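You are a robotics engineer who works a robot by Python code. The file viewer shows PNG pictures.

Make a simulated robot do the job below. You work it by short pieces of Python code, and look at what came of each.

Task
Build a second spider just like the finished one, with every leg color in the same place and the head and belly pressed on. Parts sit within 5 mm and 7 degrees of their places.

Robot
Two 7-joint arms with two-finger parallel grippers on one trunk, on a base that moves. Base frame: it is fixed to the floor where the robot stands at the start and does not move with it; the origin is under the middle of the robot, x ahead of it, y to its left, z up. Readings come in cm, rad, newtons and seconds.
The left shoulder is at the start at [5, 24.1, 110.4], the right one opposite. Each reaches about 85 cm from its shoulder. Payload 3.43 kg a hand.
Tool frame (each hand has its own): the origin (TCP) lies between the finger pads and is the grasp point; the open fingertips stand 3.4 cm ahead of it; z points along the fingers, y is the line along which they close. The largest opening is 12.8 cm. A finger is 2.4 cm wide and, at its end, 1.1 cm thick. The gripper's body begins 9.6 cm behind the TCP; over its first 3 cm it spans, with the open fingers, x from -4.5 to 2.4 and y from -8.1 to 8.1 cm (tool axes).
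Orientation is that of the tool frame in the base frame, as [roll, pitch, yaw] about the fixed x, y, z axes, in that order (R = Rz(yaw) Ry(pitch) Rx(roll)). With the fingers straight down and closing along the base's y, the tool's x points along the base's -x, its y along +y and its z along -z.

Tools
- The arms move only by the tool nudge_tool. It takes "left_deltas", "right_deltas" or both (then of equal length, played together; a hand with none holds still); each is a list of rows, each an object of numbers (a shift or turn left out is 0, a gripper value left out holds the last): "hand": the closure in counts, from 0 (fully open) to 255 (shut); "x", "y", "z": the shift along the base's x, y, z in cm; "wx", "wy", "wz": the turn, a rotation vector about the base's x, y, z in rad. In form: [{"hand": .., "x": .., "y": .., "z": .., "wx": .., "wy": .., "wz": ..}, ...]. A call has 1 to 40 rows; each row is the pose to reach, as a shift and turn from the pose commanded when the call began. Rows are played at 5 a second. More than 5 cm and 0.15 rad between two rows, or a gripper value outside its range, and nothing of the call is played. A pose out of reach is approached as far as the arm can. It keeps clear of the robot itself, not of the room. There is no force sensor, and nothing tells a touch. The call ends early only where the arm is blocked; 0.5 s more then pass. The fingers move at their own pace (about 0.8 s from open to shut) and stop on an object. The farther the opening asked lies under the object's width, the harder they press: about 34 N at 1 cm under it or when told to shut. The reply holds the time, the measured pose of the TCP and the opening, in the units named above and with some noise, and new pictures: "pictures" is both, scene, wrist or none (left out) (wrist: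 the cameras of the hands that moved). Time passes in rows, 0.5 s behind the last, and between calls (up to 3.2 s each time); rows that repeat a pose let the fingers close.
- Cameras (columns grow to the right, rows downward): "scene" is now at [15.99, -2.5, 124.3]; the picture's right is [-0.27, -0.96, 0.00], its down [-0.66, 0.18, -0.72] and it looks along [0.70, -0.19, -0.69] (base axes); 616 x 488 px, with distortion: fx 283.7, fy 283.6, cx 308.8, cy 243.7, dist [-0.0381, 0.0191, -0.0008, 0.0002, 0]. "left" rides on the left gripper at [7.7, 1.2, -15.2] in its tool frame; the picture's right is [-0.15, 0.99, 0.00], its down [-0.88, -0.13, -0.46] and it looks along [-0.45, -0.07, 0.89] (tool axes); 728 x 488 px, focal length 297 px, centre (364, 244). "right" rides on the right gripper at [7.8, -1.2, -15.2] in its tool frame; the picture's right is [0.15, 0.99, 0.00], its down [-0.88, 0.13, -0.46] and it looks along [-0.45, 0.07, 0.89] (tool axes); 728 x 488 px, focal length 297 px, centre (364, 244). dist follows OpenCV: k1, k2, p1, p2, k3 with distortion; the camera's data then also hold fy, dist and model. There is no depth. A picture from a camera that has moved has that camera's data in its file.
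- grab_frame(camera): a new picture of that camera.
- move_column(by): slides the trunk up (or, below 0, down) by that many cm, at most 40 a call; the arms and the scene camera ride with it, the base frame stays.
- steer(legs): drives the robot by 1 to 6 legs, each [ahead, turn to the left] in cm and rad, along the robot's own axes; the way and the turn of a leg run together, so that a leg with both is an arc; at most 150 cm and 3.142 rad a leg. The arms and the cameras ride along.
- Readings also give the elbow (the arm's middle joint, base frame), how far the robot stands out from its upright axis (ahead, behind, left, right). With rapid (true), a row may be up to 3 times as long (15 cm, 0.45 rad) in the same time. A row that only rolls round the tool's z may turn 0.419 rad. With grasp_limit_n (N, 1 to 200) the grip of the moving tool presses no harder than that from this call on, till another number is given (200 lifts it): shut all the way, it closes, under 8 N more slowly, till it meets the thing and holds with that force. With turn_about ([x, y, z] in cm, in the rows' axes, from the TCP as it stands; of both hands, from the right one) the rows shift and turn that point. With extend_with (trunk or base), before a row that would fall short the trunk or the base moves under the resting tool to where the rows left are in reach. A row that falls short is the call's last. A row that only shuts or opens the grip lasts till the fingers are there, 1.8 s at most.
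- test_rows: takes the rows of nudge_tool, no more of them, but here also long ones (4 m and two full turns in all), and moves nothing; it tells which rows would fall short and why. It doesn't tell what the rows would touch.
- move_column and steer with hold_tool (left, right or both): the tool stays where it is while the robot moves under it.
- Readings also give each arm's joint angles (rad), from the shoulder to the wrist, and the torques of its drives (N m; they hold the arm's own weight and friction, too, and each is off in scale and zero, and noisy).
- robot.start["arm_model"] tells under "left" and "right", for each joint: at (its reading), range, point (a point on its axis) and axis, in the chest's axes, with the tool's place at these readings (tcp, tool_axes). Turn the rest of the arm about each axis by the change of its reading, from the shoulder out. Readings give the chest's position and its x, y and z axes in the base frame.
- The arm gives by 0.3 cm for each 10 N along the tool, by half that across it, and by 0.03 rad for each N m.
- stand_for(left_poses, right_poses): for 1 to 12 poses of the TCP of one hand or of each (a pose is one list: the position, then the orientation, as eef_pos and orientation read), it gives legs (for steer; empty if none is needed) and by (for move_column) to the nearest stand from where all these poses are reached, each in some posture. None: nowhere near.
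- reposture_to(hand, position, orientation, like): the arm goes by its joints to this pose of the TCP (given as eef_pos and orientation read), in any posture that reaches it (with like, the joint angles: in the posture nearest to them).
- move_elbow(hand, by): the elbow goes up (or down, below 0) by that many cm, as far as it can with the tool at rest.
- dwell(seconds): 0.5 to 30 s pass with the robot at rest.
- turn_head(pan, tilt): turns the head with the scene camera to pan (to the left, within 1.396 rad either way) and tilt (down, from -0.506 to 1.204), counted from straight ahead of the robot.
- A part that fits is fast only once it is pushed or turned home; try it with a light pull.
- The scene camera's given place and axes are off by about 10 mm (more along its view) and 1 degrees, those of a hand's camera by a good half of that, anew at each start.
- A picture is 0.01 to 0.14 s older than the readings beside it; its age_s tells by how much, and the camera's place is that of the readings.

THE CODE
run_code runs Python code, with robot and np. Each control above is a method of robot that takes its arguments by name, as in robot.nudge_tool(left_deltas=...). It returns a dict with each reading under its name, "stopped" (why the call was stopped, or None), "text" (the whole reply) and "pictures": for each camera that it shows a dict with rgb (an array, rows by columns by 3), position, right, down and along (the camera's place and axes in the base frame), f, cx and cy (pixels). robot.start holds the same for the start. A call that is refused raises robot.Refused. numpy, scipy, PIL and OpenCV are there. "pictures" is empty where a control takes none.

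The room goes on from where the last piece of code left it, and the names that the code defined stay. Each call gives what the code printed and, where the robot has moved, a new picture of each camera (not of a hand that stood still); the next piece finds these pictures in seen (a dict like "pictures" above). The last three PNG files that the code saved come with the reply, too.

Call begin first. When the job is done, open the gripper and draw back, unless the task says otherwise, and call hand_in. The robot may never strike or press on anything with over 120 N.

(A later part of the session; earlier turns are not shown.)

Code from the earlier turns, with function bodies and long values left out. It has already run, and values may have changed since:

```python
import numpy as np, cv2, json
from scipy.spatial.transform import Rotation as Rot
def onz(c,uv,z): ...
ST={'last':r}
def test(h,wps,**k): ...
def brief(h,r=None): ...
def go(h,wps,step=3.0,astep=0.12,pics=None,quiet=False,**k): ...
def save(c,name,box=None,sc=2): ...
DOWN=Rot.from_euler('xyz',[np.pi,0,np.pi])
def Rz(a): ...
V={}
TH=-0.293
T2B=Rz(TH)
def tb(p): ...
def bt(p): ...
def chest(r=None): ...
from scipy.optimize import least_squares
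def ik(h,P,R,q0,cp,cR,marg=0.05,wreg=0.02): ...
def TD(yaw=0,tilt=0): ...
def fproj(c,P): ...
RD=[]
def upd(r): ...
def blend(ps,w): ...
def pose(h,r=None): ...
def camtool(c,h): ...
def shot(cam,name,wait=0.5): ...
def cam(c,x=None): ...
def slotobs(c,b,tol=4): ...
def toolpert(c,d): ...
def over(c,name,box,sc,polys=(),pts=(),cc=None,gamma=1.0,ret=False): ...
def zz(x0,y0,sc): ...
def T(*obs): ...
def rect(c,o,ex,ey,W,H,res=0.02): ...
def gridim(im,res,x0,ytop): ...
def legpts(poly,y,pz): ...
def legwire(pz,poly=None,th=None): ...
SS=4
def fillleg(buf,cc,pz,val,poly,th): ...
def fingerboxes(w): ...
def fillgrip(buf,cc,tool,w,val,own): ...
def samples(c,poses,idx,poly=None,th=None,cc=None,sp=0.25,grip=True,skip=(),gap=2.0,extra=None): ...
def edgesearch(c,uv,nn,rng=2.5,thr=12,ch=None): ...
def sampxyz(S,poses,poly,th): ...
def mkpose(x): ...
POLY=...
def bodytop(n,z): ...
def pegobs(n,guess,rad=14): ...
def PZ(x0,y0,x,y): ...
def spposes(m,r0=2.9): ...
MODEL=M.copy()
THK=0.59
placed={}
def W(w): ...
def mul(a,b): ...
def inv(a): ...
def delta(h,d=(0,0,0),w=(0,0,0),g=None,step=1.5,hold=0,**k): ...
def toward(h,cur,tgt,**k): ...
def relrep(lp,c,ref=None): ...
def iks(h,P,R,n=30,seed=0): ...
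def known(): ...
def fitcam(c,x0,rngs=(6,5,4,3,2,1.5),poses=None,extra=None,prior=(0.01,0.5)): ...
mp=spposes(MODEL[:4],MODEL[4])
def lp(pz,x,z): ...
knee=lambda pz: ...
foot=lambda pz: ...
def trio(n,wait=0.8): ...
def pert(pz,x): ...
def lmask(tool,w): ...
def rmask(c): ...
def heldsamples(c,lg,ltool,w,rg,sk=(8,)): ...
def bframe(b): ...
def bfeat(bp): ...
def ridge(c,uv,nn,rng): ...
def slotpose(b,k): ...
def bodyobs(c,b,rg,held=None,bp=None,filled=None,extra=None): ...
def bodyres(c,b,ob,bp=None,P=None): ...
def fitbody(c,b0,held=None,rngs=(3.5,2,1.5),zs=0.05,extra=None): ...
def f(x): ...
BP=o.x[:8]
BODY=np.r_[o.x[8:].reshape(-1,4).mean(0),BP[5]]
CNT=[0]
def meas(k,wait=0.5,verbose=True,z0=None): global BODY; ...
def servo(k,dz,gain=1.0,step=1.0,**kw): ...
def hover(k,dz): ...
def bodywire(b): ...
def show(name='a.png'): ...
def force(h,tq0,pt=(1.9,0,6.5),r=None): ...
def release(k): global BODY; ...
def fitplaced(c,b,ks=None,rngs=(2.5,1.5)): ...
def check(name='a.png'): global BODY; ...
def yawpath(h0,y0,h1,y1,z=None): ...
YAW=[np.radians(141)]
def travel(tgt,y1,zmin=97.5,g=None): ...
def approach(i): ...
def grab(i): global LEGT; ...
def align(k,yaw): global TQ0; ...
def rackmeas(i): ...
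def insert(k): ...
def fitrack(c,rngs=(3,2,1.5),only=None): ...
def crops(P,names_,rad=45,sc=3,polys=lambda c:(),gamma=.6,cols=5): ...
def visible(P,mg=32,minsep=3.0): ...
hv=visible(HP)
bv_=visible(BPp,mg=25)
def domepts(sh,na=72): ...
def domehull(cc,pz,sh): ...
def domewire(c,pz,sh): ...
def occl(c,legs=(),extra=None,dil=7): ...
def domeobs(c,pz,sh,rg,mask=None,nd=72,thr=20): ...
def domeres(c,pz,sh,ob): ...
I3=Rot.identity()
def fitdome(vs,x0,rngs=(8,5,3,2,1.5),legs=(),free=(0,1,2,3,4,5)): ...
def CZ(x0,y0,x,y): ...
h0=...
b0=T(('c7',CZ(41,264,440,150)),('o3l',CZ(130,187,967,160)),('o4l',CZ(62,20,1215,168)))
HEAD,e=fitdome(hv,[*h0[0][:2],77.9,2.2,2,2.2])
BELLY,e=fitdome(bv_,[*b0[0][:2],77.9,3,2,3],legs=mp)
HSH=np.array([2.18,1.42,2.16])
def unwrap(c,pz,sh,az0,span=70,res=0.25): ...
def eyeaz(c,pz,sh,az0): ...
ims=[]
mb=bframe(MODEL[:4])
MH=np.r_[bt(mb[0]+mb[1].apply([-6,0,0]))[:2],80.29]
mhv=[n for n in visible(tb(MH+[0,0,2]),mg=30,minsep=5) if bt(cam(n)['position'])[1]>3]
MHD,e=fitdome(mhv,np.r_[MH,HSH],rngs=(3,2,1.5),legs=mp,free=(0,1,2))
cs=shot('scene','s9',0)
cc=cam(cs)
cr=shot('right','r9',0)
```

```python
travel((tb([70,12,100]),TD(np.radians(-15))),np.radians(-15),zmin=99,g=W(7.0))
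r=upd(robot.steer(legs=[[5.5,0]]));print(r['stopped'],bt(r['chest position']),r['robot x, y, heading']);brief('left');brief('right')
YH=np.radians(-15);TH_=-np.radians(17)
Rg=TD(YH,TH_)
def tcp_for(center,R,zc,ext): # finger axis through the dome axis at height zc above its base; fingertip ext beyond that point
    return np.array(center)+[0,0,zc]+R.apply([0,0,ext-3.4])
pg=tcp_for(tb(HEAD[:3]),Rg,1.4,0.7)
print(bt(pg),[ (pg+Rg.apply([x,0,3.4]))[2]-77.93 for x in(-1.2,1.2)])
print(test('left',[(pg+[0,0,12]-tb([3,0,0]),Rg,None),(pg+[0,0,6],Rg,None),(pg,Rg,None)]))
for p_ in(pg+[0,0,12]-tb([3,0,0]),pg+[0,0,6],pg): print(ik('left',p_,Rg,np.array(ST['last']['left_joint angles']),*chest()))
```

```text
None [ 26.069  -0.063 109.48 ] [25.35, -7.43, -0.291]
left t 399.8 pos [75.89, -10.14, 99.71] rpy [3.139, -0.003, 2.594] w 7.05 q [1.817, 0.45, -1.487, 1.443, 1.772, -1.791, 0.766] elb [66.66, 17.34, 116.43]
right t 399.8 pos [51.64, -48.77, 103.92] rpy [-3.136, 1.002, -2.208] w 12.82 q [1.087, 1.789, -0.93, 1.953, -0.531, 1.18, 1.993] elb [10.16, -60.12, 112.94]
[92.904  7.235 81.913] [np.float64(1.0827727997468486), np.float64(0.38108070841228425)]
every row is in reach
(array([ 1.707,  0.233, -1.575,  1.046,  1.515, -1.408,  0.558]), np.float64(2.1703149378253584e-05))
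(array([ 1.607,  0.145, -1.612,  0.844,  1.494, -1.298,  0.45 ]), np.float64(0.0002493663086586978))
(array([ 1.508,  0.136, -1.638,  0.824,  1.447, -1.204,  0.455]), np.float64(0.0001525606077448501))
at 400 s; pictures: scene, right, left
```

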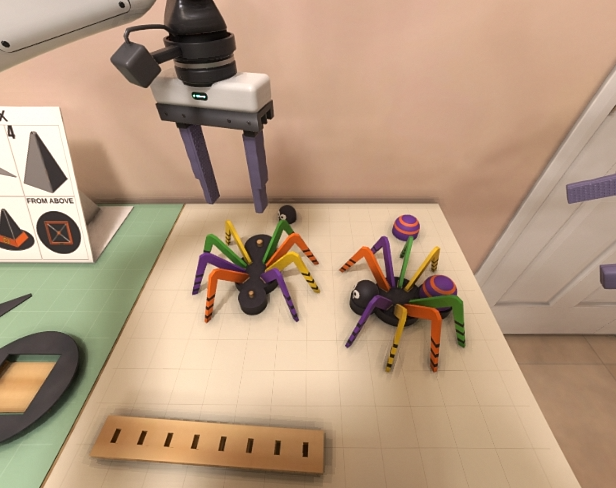

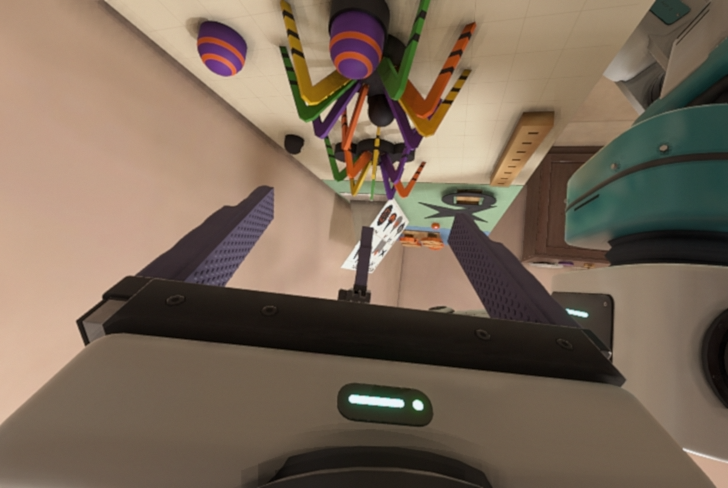

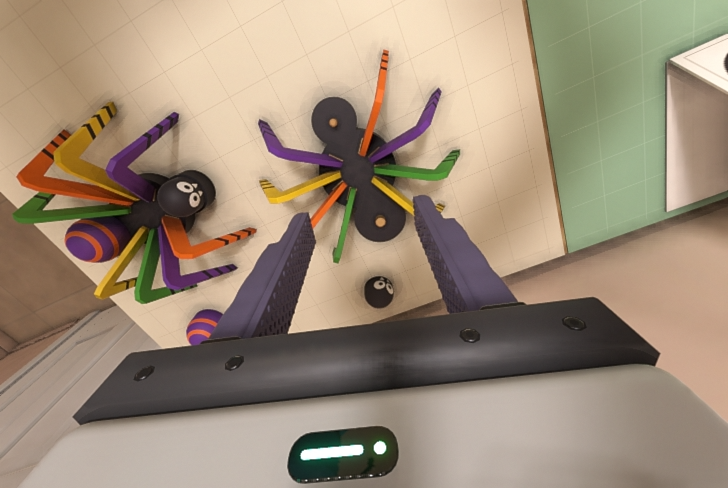

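```python
go('left',[(pg+[0,0,14]-tb([3,0,0]),Rg,None),(pg+[0,0,6],Rg,None,2)])
c=shot('left','h1');x,e=fitdome(['h1'],np.r_[HEAD[:2],77.93,HSH],rngs=(5,3,2,1.5),free=(0,1));print(x,e)
over(c,'a.png',(260,130,480,330),4,domewire(c,(tb(x[:3]),I3),HSH),gamma=.7)
```

```text
left t 402.4 pos [91.09, -19.69, 87.84] rpy [-3.141, 0.294, 2.583] w 7.05 q [1.585, 0.14, -1.552, 0.829, 1.445, -1.326, 0.435] elb [66.76, 7.47, 109.71]
   err [ 0.079 -0.015  0.033] [ 0.     0.002 -0.003]
[93.767  6.918 77.93   2.18   1.42   2.16 ] 0.09132813017251352
at 403 s; pictures: scene, left, a.png
```

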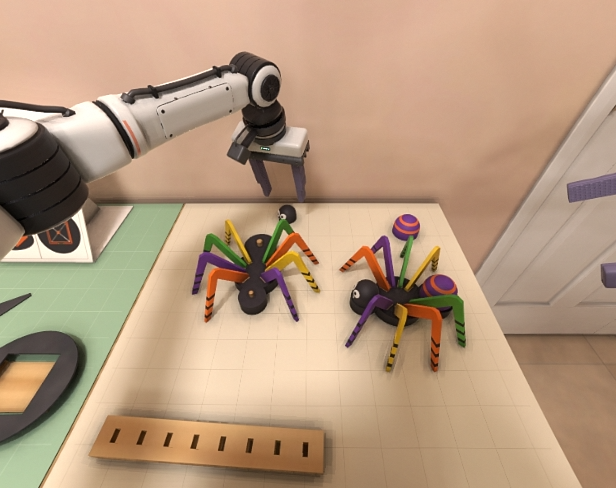

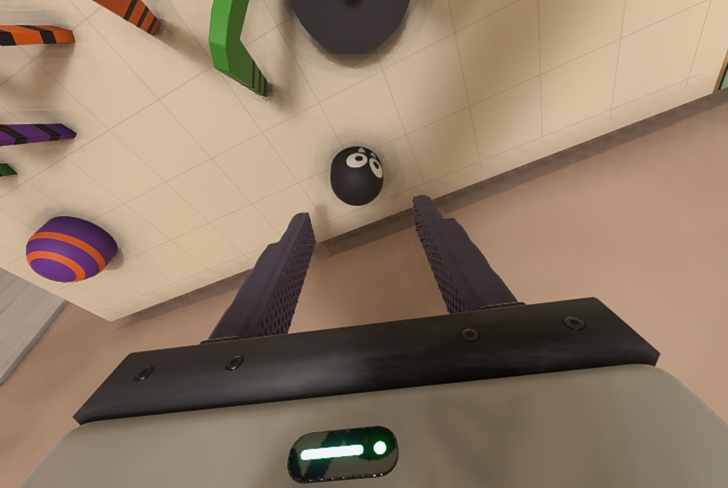

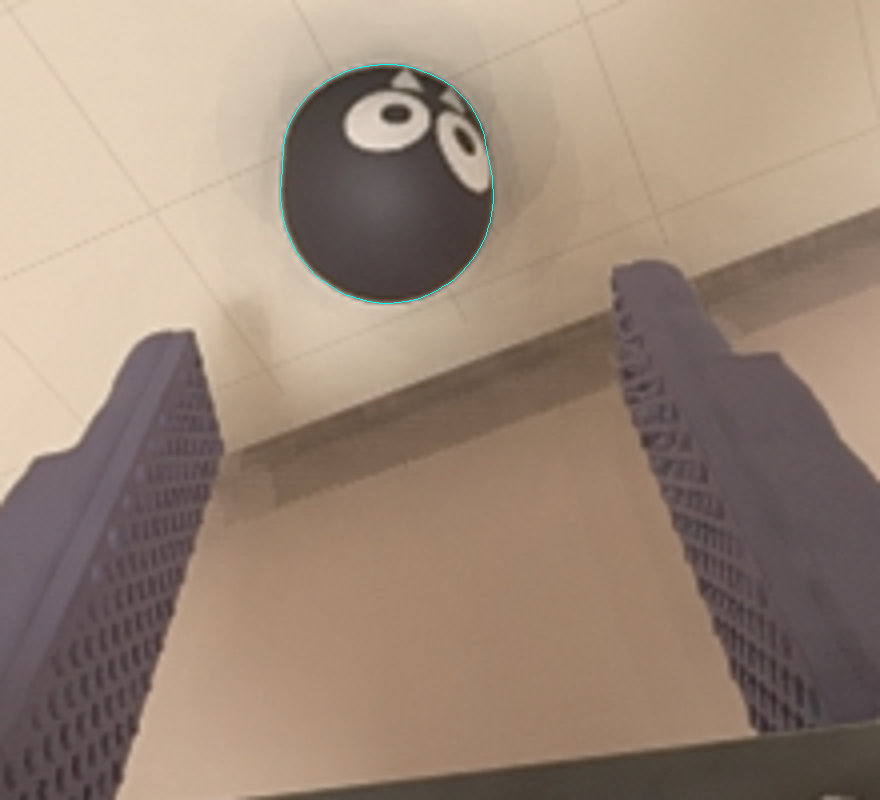

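```python
HEAD[:3]=x[:3];pg=tcp_for(tb(HEAD[:3]),Rg,1.4,0.7)
toward('left',c['tool'],(pg+[0,0,1.0],Rg),step=1.2)
c=shot('left','h2');x,e=fitdome(['h2'],np.r_[HEAD[:2],77.93,HSH],rngs=(3,2,1.5),free=(0,1,2));print(x,e,bt(c['tool'][0]))
x,e=fitdome(['h2'],np.r_[HEAD[:2],77.93,HSH],rngs=(3,2,1.5),free=(0,1));pg=tcp_for(tb(x[:3]),Rg,1.4,0.7)
toward('left',c['tool'],(pg,Rg),step=0.5)
c=shot('left','h3');x,e=fitdome(['h3'],np.r_[HEAD[:2],77.93,HSH],rngs=(3,2,1.5),free=(0,1));print(x,e,bt(c['tool'][0]))
HT=mul(inv(c['tool']),(tb(x[:3]),T2B));print('head base in tool',HT[0]);print(ST['last']['left_joint torques'])
over(c,'a.png',(260,130,480,330),4,domewire(c,(tb(x[:3]),I3),HSH),gamma=.7)
```

```text
[93.804  7.108 77.933  2.18   1.42   2.16 ] 2.1924788029537012e-06 [92.847  6.963 82.982]
Traceback (most recent call last):
  File "code74", line 7, in <module>
    c=shot('left','h3');x,e=fitdome(['h3'],np.r_[HEAD[:2],77.93,HSH],rngs=(3,2,1.5),free=(0,1));print(x,e,bt(c['tool'][0]))
                            ~~~~~~~^^^^^^^^^^^^^^^^^^^^^^^^^^^^^^^^^^^^^^^^^^^^^^^^^^^^^^^^^^^^
  File "code69", line 32, in fitdome
    o=least_squares(f,x[free],loss='cauchy');x[free]=o.x
  File "code69", line 31, in f
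    z=x.copy();z[free]=y;return np.concatenate([domeres(V[n],(tb(z[:3]),I3),z[3:],ob)/0.6 for n,ob in zip(vs,obs) if len(ob[0])])
                                ~~~~~~~~~~~~~~^^^^^^^^^^^^^^^^^^^^^^^^^^^^^^^^^^^^^^^^^^^^^^^^^^^^^^^^^^^^^^^^^^^^^^^^^^^^^^^^^^^
ValueError: need at least one array to concatenate
at 406 s; pictures: scene, left
```

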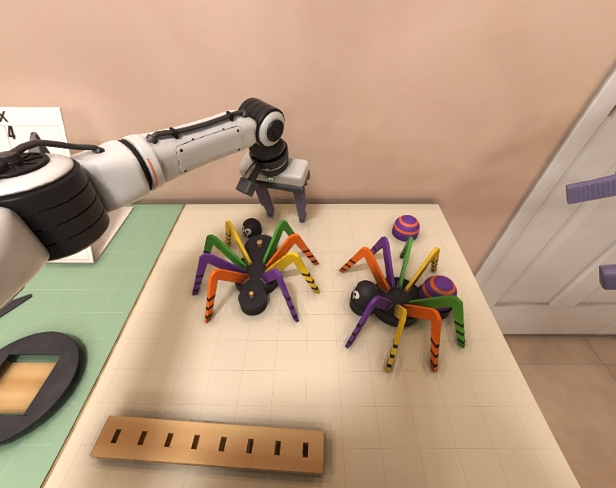

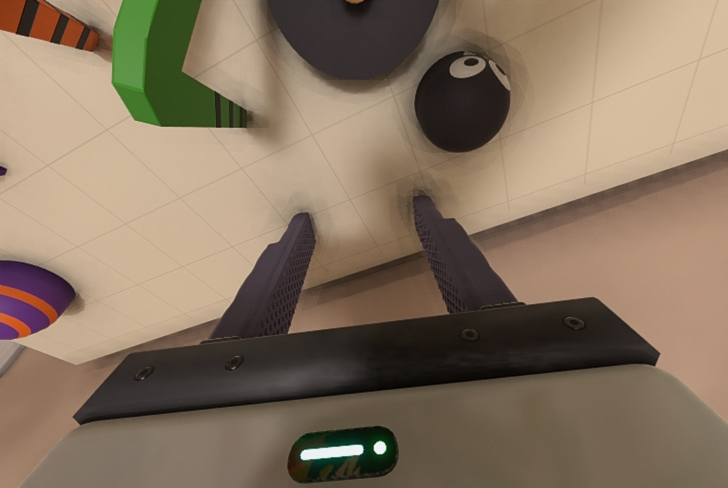

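```python
save(V['h2'],'a.png',sc=1.5)
for rd in RD[-7:]: print(rd['t'],bt(rd['left_eef_pos']),rd['left_orientation'],rd['left_gripper_width'],rd['left_joint angles'],rd['left_joint torques'],rd['chest position'],rd['stopped'])
for n in('h2','h3'): print(n,bt(onz(cam(n),(462,100),79.6)))
```

```text
399.8 [75.584 12.211 99.71 ] [3.139, -0.003, 2.594] 7.05 [1.817, 0.45, -1.487, 1.443, 1.772, -1.791, 0.766] [10.18, 0.23, 5.53, -1.3, -0.17, -0.02, 0.05] [24.94, -7.59, 109.48] None
402.4 [92.895  7.458 87.84 ] [-3.141, 0.294, 2.583] 7.05 [1.585, 0.14, -1.552, 0.829, 1.445, -1.326, 0.435] [12.64, 0.63, 4.37, -0.33, -0.43, 0.52, 0.12] [24.89, -7.67, 109.35] None
402.9 [92.874  7.494 87.84 ] [-3.141, 0.294, 2.585] 7.05 [1.585, 0.143, -1.553, 0.834, 1.443, -1.325, 0.438] [12.81, 0.53, 4.4, -0.28, -0.28, 0.38, 0.08] [24.9, -7.66, 109.35] None
404.3 [92.922  6.955 83.02 ] [-3.141, 0.294, 2.585] 7.05 [1.501, 0.127, -1.576, 0.812, 1.407, -1.244, 0.443] [12.18, 0.21, 4.35, 0.29, -0.44, 0.54, 0.13] [24.81, -7.52, 109.53] None
404.8 [92.924  6.945 83.   ] [-3.141, 0.294, 2.585] 7.05 [1.501, 0.127, -1.576, 0.813, 1.405, -1.244, 0.443] [12.98, -0.38, 4.48, -0.24, -0.31, 0.39, 0.05] [24.82, -7.52, 109.53] None
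405.9 [93.142  7.366 81.86 ] [-3.14, 0.296, 2.595] 7.05 [1.482, 0.122, -1.578, 0.792, 1.396, -1.227, 0.438] [12.68, -0.98, 4.21, -0.04, -0.34, 0.45, 0.02] [24.82, -7.52, 109.53] None
406.4 [93.184  7.295 81.87 ] [-3.14, 0.296, 2.595] 7.05 [1.482, 0.122, -1.578, 0.794, 1.396, -1.227, 0.44] [12.99, 0.14, 4.2, -0.05, -0.3, 0.42, 0.05] [24.82, -7.52, 109.53] None
h2 [88.727 14.638 79.6  ]
h3 [88.409 14.655 79.6  ]
at 406 s; pictures: a.png
```

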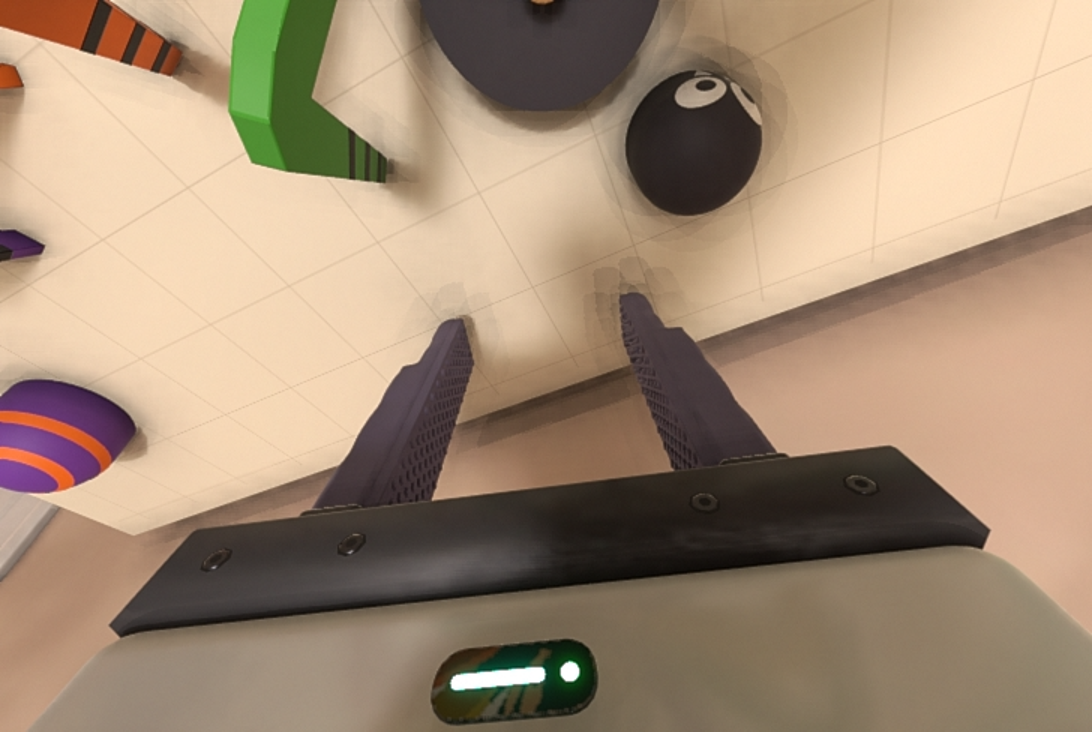

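```python
delta('left',tb([-1,0,12]),step=2)
go('left',[(tb([84,14,96]),TD(np.radians(20),-0.1),None)]);YAW[0]=np.radians(20)
c=check();V['h4']=c
P=bt(onz(cam('h3'),(462,100),79.6));x,e=fitdome(['h3','h4'],np.r_[P[:2],77.93,HSH],rngs=(6,4,3,2,1.5),free=(0,1,2),legs=[slotpose(BODY,j) for j in placed]);print(x,e)
HEAD=x.copy();a,ar,I=eyeaz(c,(tb(x[:3]),T2B),HSH,135);print(a,a.mean(),ar)
over(c,'b.png',(260,130,480,330),4,domewire(c,(tb(x[:3]),I3),HSH),gamma=.7);save(I,'c.png',sc=1)
```

```text
left t 410.0 pos [84.31, -10.94, 95.81] rpy [3.139, 0.106, -3.085] w 7.05 q [1.747, 0.365, -1.546, 1.183, 1.592, -1.674, 1.164] elb [67.27, 14.56, 114.93]
   err [-0.137 -0.137 -0.096] [ 0.002 -0.006  0.002]
body [75.615 11.401 80.271] 1.78 fit 0.06 110 w 7.05
  leg 3 orange [-0.021  0.     0.076] [-0.1  0.   0.5] 79
  leg 2 purple [0.011 0.022 0.   ] [-0.   0.1  1.3] 94
  leg 1 green [ 0.006 -0.035  0.034] [-0.   0.   0.6] 82
  leg 0 yellow [0.008 0.016 0.037] [-0.   0.2  0.1] 86
  leg 7 green [-0.007  0.016  0.064] [ 0.  -0.4 -1.2] 122
  leg 6 orange [0.023 0.035 0.056] [-0.  -0.2  0. ] 90
  leg 5 yellow [-0.009 -0.033  0.001] [-0.1 -0.7  0.5] 89
  leg 4 purple [-0.005 -0.019  0.016] [ 0.  -0.1  0.3] 38
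[89.04  14.722 77.639  2.18   1.42   2.16 ] 0.08023006137364064
[120.31  167.556] 143.9327703654302 [24705.5, 16649.5]
at 410 s; pictures: scene, left, a.png, b.png, c.png
```

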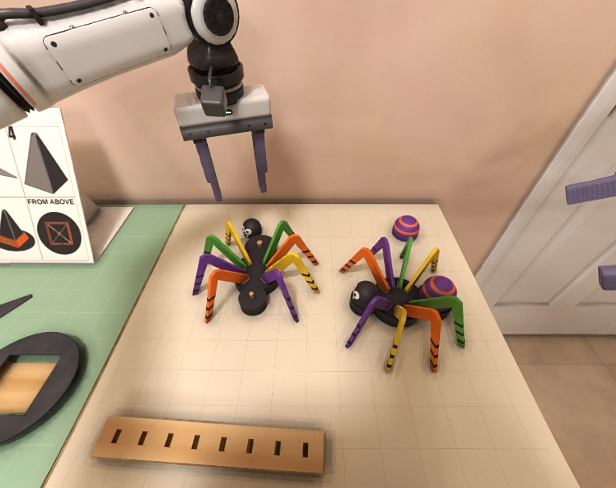

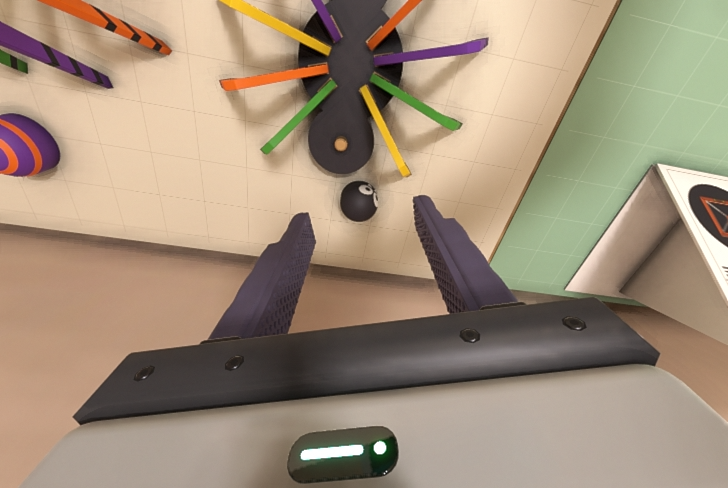

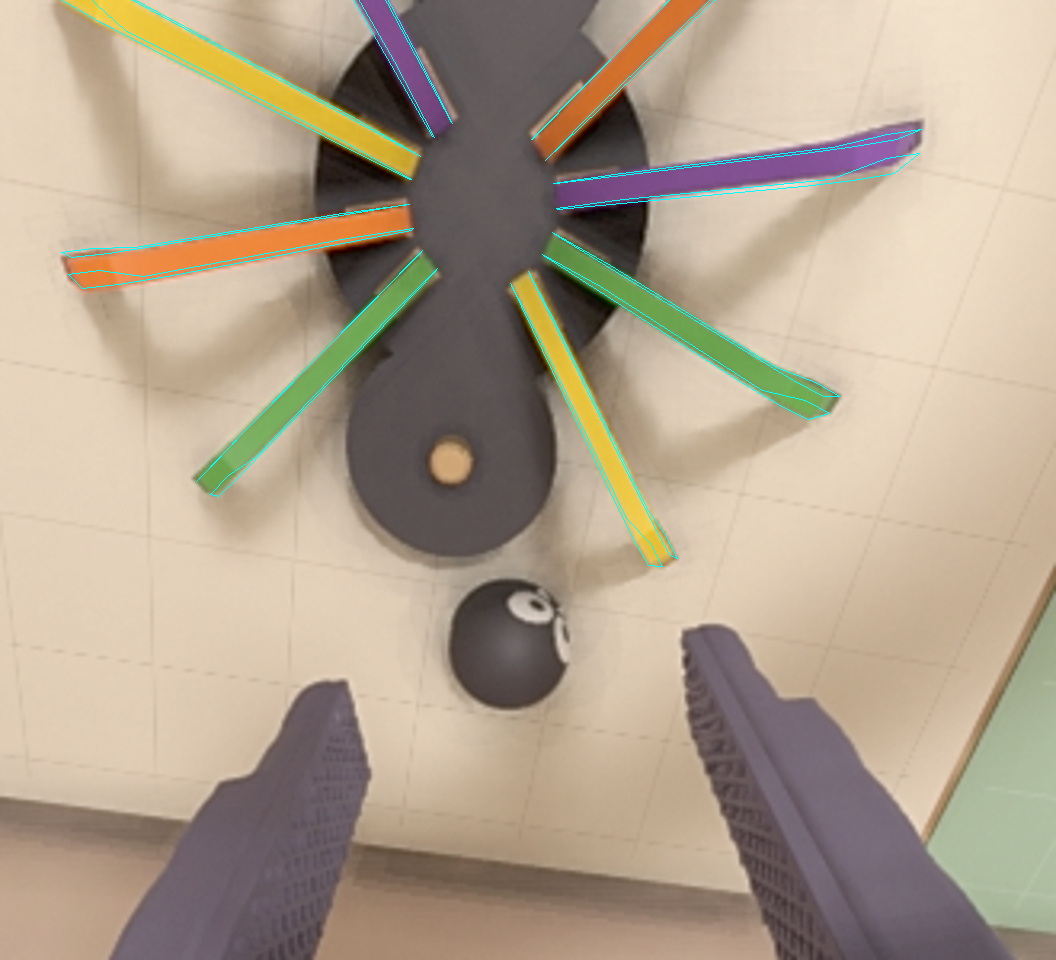

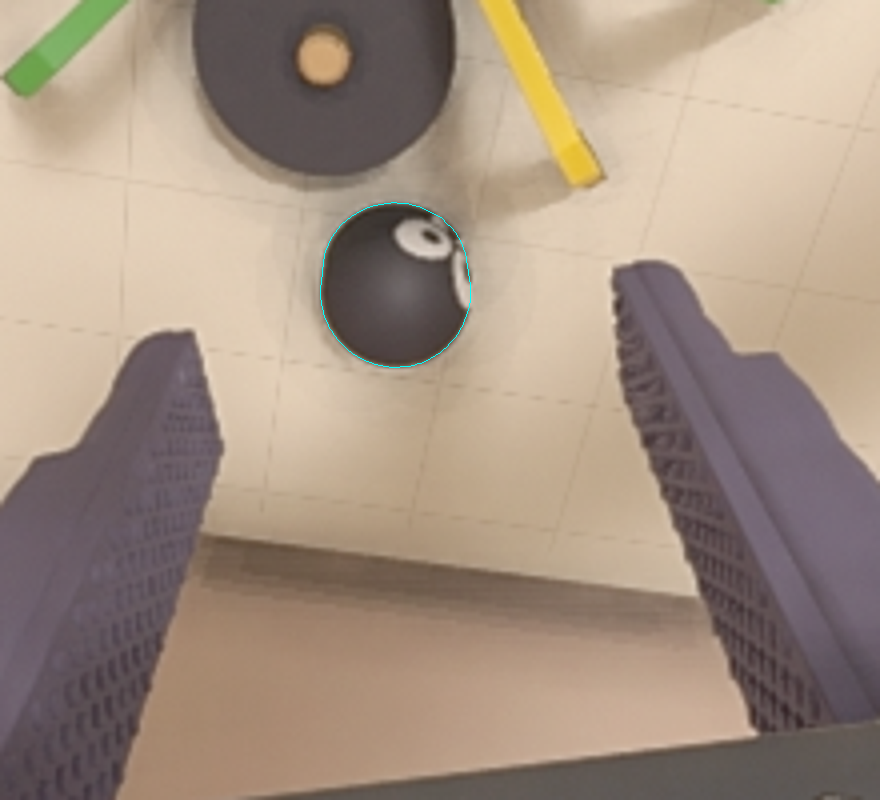

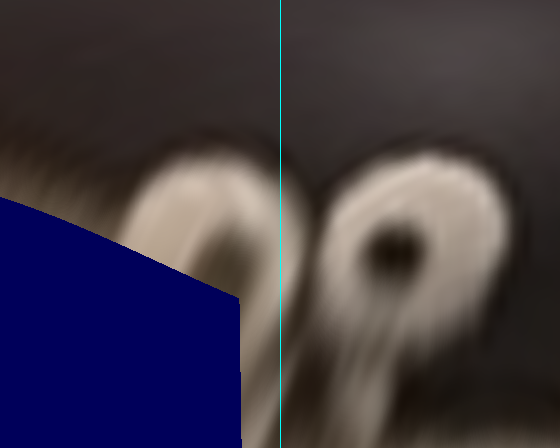

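```python
legsnow=lambda:[slotpose(BODY,j) for j in placed]
res=[]
for n,p,a in[('h5',[84,18,95],-37),('h6',[83,19,94],-10)]:
    go('left',[(tb(p),TD(np.radians(a),-0.1),None)],quiet=True);c=shot('left',n);YAW[0]=np.radians(a)
    x,e=fitdome([n],np.r_[88.9,14.7,77.93,HSH],rngs=(4,3,2,1.5),free=(0,1),legs=legsnow());az,ar,I=eyeaz(c,(tb(x[:3]),T2B),HSH,143);print(x[:3],e,az,az.mean(),ar);res.append(I)
save(np.hstack(res),'a.png',sc=1)
x,e=fitdome(['h3','h4','h5','h6'],np.r_[88.9,14.7,77.93,HSH],rngs=(3,2,1.5),free=(0,1,2),legs=legsnow());print(x,e)
```

```text
[88.864 14.814 77.93 ] 0.19210555048539393 [120.155 170.031] 145.09284227067482 [23920.5, 23114.5]
[88.854 14.859 77.93 ] 0.18356126721530686 [119.597 169.326] 144.46155084938601 [24181.0, 22333.5]
[89.006 14.741 77.639  2.18   1.42   2.16 ] 0.2343858414567137
at 415 s; pictures: scene, left, a.png
```

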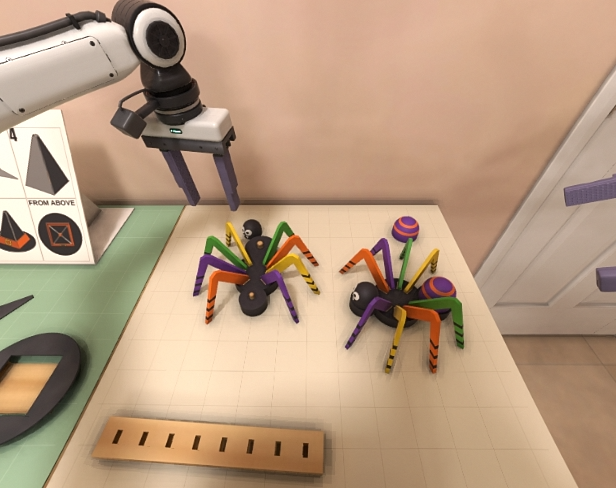

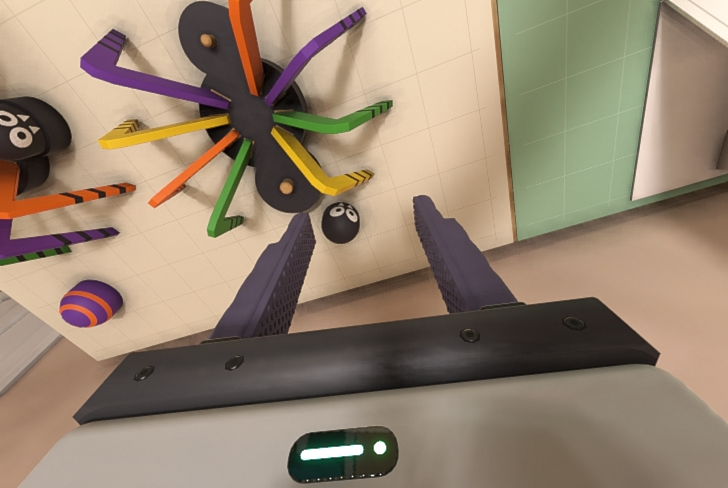

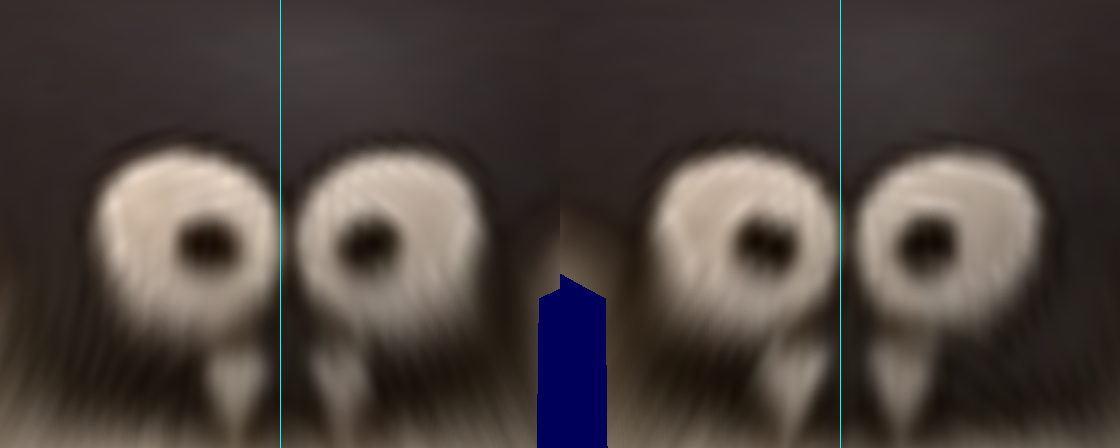

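```python
HEAD[:3]=[88.87,14.82,77.93];HAZ=np.radians(144.8)
Rg=TD(HAZ-np.pi/2);pg=tb(HEAD[:3])+[0,0,3.72]
wp=[(tb([86,16,95]),TD(np.radians(20)),W(5.6)),(pg+[0,0,11]-tb([0.7,0,0]),Rg,None),(pg+[0,0,5],Rg,None,2)]
t=test('left',wp+[(pg,Rg,None)]);print(t)
for p_ in(wp[1][0],wp[2][0],pg): print(ik('left',p_,Rg,np.array(ST['last']['left_joint angles']),*chest()))
if t.startswith('every'):
    go('left',wp);YAW[0]=HAZ-np.pi/2
    c=shot('left','h7');x,e=fitdome(['h7'],np.r_[HEAD[:3],HSH],rngs=(4,3,2,1.5),free=(0,1),legs=legsnow());print(x,e)
    over(c,'a.png',(260,100,480,300),4,domewire(c,(tb(x[:3]),I3),HSH),gamma=.7)
```

```text
every row is in reach
(array([ 1.658,  0.194, -1.506,  0.731,  1.568, -1.689,  1.492]), np.float64(3.123138112039419e-05))
(array([ 1.561,  0.176, -1.526,  0.691,  1.531, -1.591,  1.467]), np.float64(3.456475703704562e-05))
(array([ 1.481,  0.166, -1.541,  0.669,  1.504, -1.51 ,  1.456]), np.float64(3.638509422807876e-05))
left t 418.1 pos [89.73, -11.68, 86.63] rpy [-3.139, 0.0, -2.484] w 5.62 q [1.581, 0.159, -1.562, 0.658, 1.569, -1.583, 1.447] elb [67.19, 8.3, 110.09]
   err [ 0.249 -0.17   0.05 ] [-0.002 -0.001 -0.005]
[88.869 14.81  77.93   2.18   1.42   2.16 ] 0.21049500497665008
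at 419 s; pictures: scene, left, a.png
```

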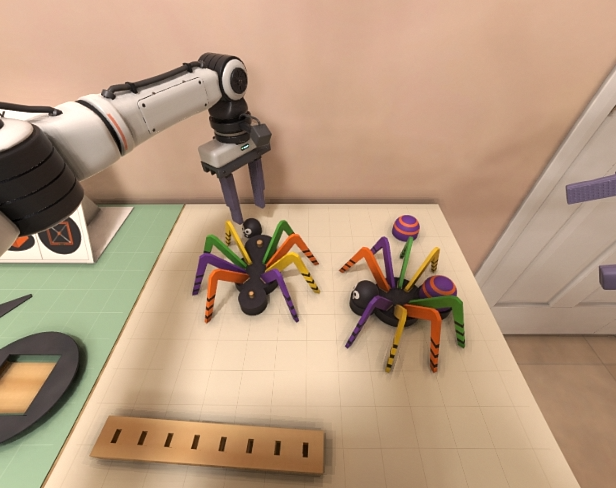

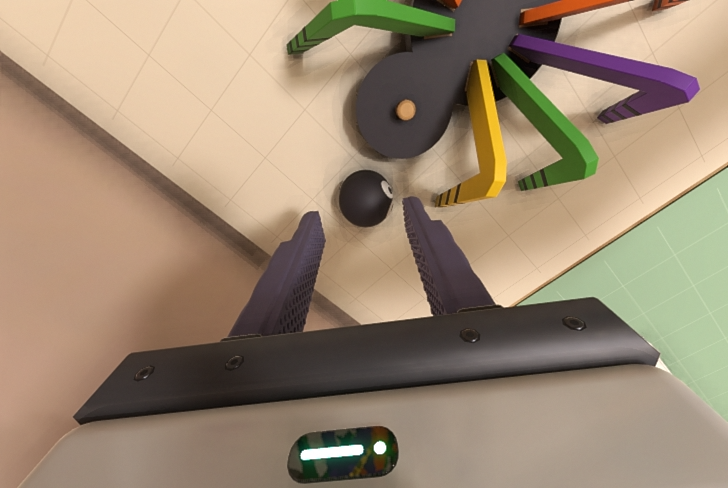

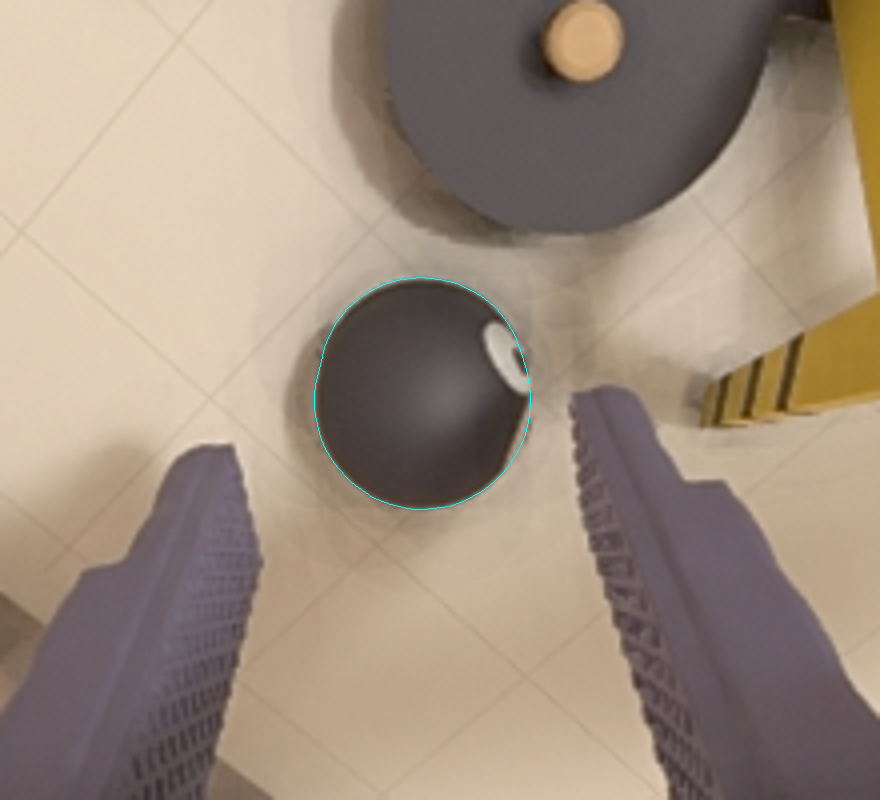

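```python
def domemeas(name,D,sh,h='left',legs=None):
    c=shot(h,name);x,e=fitdome([name],np.r_[D[:3],sh],rngs=(4,2.5,1.5),free=(0,1),legs=legsnow() if legs is None else legs)
    n=len(domeobs(c,(tb(x[:3]),I3),sh,1.5,occl(c,legsnow() if legs is None else legs))[0])
    t=mul(inv(c['tool']),(tb(x[:3]),T2B));print(name,x[:2],'fit',round(e,2),n,'base in tool',t[0],'tq',ST['last'][h+'_joint torques']);assert n>15 and e<0.8
    return c,x,t
c=V['h7']
for j,dz in enumerate((3.0,1.2,0.0)):
    toward('left',c['tool'],(tb(x[:3])+[0,0,3.72+dz],Rg),step=0.6)
    c,x,t=domemeas('h8%d'%j,HEAD,HSH);assert abs(t[0][1])<0.4
xs_,e=fitdome(['h7','h80','h81','h82','h5','h6','h4','h3'],np.r_[x[:3],HSH],rngs=(2,1.5),free=(0,1,3,4,5),legs=legsnow());print(xs_,e)
over(c,'a.png',(280,150,460,300),5,domewire(c,(tb(xs_[:3]),I3),xs_[3:]),gamma=.6)
```

```text
h80 [88.84  14.772] fit 0.2 68 base in tool [ 0.062 -0.092  6.706] tq [12.83, -0.64, 3.84, -0.09, -0.13, -0.04, 0.07]
h81 [88.803 14.776] fit 0.16 67 base in tool [-0.129 -0.117  4.964] tq [12.97, 0.29, 3.81, -0.06, -0.15, -0.05, 0.06]
h82 [88.848 14.779] fit 0.12 62 base in tool [-0.051 -0.044  3.712] tq [12.74, 0.35, 3.81, -0.07, -0.13, -0.05, 0.03]
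[88.879 14.794 77.93   2.188  1.052  2.698] 0.2817483930089395
at 423 s; pictures: scene, left, a.png
```

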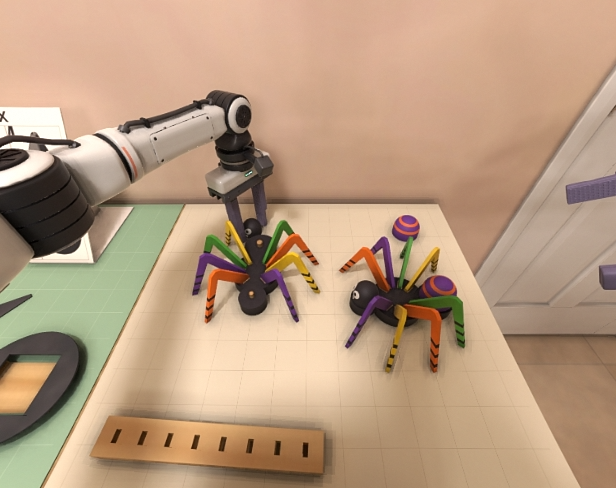

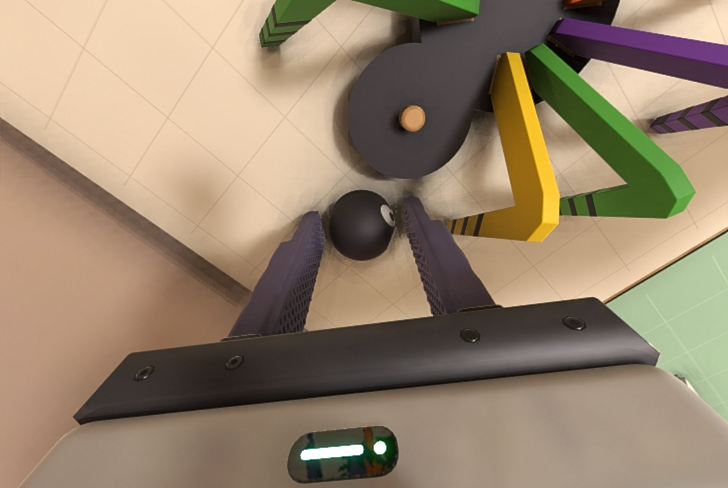

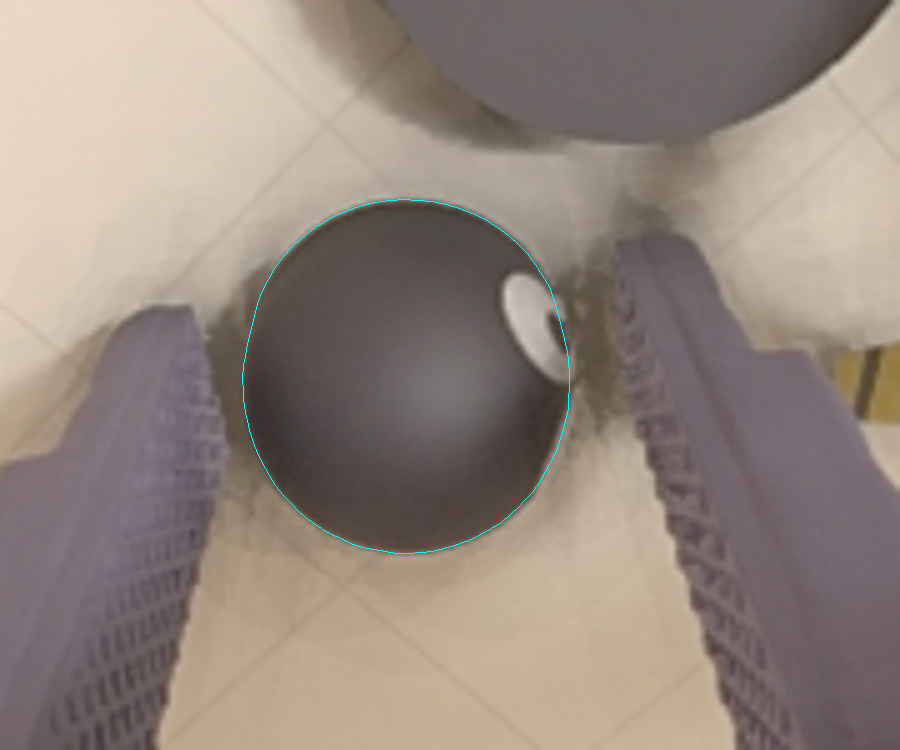

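```python
HT=t;HT=(t[0],c['tool'][1].inv()*Rz(TH+HAZ));print(HT[0],np.degrees((HT[1]*Rz(-np.pi/2)*DOWN).as_rotvec()))
delta('left',g=255,hold=3);print('w',ST['last']['left_gripper_width'],ST['last']['left_joint torques'])
c1=shot('left','h9')
delta('left',(0,0,2),step=0.5);c2=shot('left','h10');print('w',ST['last']['left_gripper_width'],ST['last']['left_joint torques'])
ims=[over(c_,'',(300,170,420,290),4,domewire(c_,mul(c_['tool'],HT),HSH),gamma=.6,ret=True) for c_ in(c,c1,c2)]
save(np.hstack(ims),'a.png',sc=1)
```

```text
[-0.051 -0.044  3.712] [-0.015 -0.078 -0.336]
w 4.29 [12.72, -0.18, 3.86, -0.2, -0.12, -0.03, 0.04]
w 4.29 [12.67, -0.18, 3.89, 0.08, -0.14, -0.05, 0.05]
at 427 s; pictures: scene, left, a.png
```

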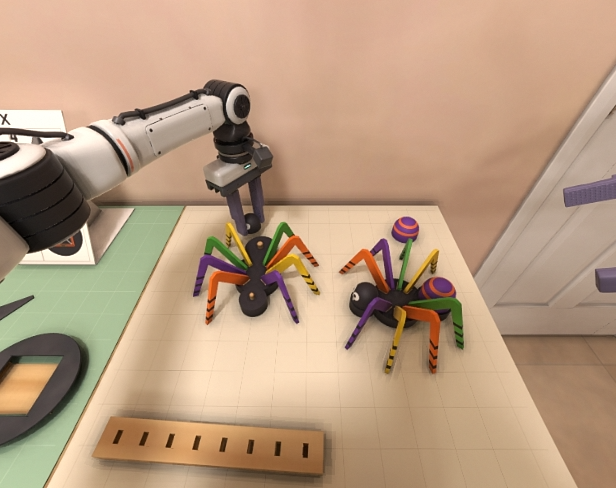

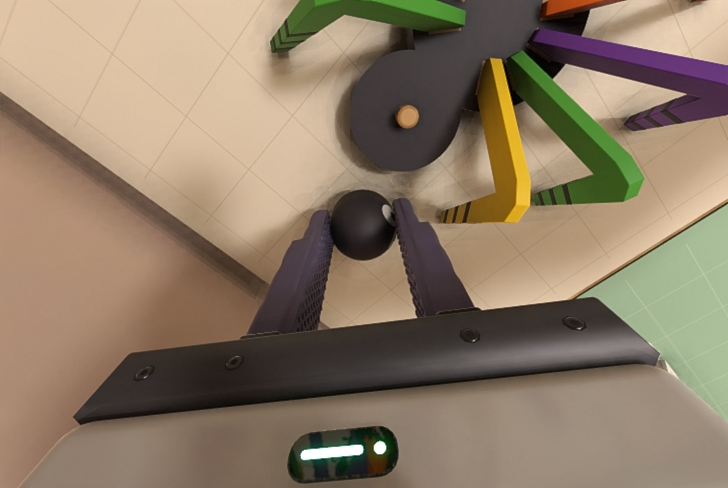

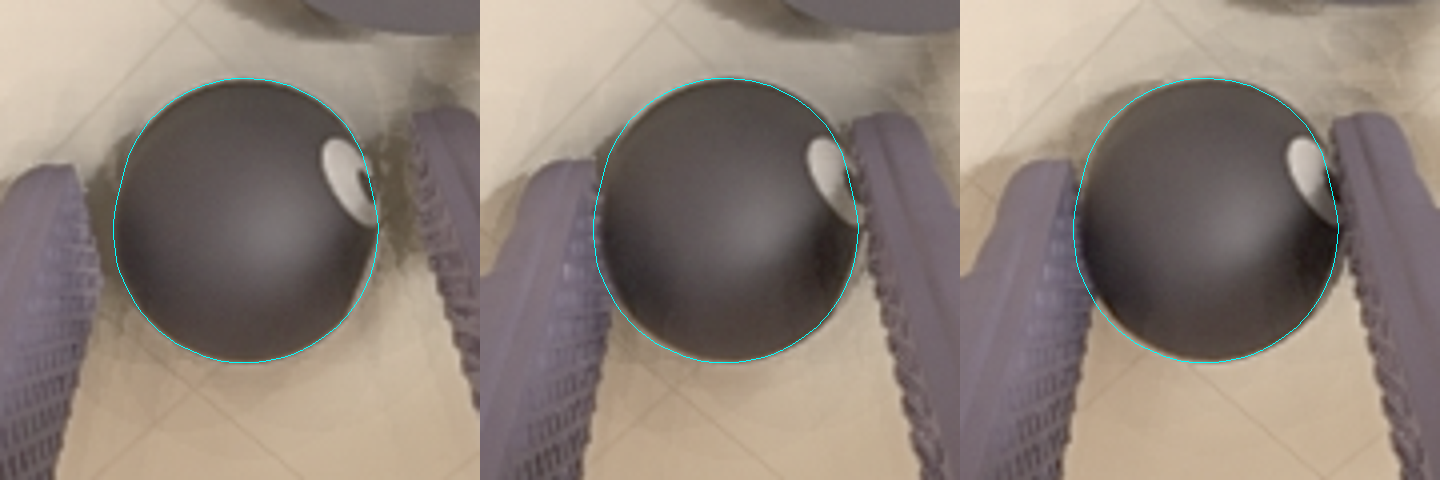

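```python
HSH=np.array([2.19,1.25,2.4])
def heldfit(c,Tt,sh,ymix=0.5):
    # base rim arc only
    x=np.zeros(2);m=occl(c,())
    for rg in(2.5,1.5):
        pz=lambda x:mul(c['tool'],(Tt[0]+[x[0],x[1],0],Tt[1]));e,nn=domeobs(c,pz(x),sh,rg,None,nd=120);k_=nn[:,1]<-0.6;ob=(e[k_],nn[k_])
        o=least_squares(lambda x:domeres(c,pz(x),sh-[0.015,0,0],ob)/.3,x,loss='soft_l1');x=o.x
    return Tt[0]+[x[0],x[1],0],np.median(abs(o.fun))*.3,k_.sum()
delta('left',tb([-1.5,0,13]),step=2)
c=shot('left','h11');print(heldfit(c2,HT,HSH),heldfit(c,HT,HSH))
PEG={'head':-6.0,'belly':6.69}
def domepose(b,which):
    p,R=bframe(b);return p+R.apply([PEG[which],0,0]),R*Rz(np.pi if which=='head' else 0)
DT=(np.array([heldfit(c2,HT,HSH)[0][0],0.034,3.712]),HT[1]);DSH=HSH;WH='head'
def dhover(dz,b=None):
    dp=domepose(BODY if b is None else b,WH);return mul((dp[0]+[0,0,dz],dp[1]),inv(DT))
def domemask(pz,sh):
    def ex(buf,cc):
        uv,idx=domehull(cc,pz,sh);cv2.fillConvexPoly(buf,np.round((uv[idx]+.5)*SS-.5).astype(np.int32),255)
    return ex
DONE={}
def fitspider(c,b0,extra=None,rngs=(3.5,2,1.5),zs=0.05):
    # body outline + leg roots
    b=np.array(b0[:4],float);P=bfeat(BP)[0];cc=cam(c)
    for rg in rngs:
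        def ex(buf,cc_):
            if extra: extra(buf,cc_)
            for w_,sh in DONE.items(): domemask(domepose(b,w_),sh)(buf,cc_)
        ob=bodyobs(c,b,rg,None,extra=ex)
        o=least_squares(lambda x:np.r_[bodyres(c,x,ob,P=P)/0.3,(x[2]-b0[2])/zs*4],b,loss='soft_l1');b=o.x
    return b,np.median(abs(o.fun))*.3,len(ob[0])
def dmeas(wait=0.5):
    CNT[0]+=1;c=shot('left','m%d'%CNT[0],wait);dg=mul(c['tool'],DT)
    b,e,n=fitspider(c,np.r_[BODY[:2],80.28,BODY[3]],extra=domemask(dg,DSH),zs=0.1)
    dp=domepose(b,WH);rel=mul(inv(dp),dg)
    print('body',b[:3],round(np.degrees(b[3]),2),'fit',round(e,2),n,'| dome-peg',rel[0],'deg',np.degrees(rel[1].as_rotvec()).round(2),'tq',ST['last']['left_joint torques'],'w',ST['last']['left_gripper_width'])
    ST['m']=(c,b,dp,dg,rel);return ST['m']
def dservo(dz,gain=1.0,step=1.0):
    c,b,dp,dg,rel=ST['m'];tgt=dhover(dz,b);cur=c['tool'];d=tgt[0]-cur[0];d[:2]*=gain
    delta('left',d,gain*(tgt[1]*cur[1].inv()).as_rotvec(),step=step);return dmeas()
def circ(pz,r,z=0): 
    a=np.linspace(0,2*np.pi,40);return pz[0]+pz[1].apply(np.c_[r*np.cos(a),r*np.sin(a),0*a+z])
def dshow(name='a.png',box=(270,140,470,300),sc=3.6):
    c,b,dp,dg,rel=ST['m'];w_=bodywire(b)[:3]+domewire(c,dg,DSH)+[(circ(domepose(b,'head'),.45,1.2),'red'),(circ(domepose(b,'belly'),.65,1.2),'red')]
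    save(np.hstack([over(c,'',box,sc,w_,gamma=.6,ret=True),over(c,'',box,sc,gamma=.6,ret=True)]),name,sc=1)
print(DT[0])
travel(dhover(12),np.radians(91.8),zmin=96)
brief('left');dmeas();dshow()
```

```text
(array([-0.046,  0.045,  3.712]), np.float64(0.05923211010417617), np.int64(35)) (array([-0.055,  0.048,  3.712]), np.float64(0.03066327420918924), np.int64(35))
[-0.046  0.034  3.712]
left t 430.8 pos [69.98, -9.21, 96.02] rpy [3.139, 0.002, -1.832] w 4.29 q [1.752, 0.539, -1.484, 1.751, 1.759, -1.723, 2.833] elb [66.4, 20.25, 114.81]
body [75.577 11.5   80.232] 1.96 fit 0.07 79 | dome-peg [-0.102  0.004 12.059] deg [-0.26 -0.22  0.08] tq [9.64, -1.01, 5.79, -1.52, -0.18, -0.01, -0.02] w 4.29
at 431 s; pictures: scene, left, a.png
```

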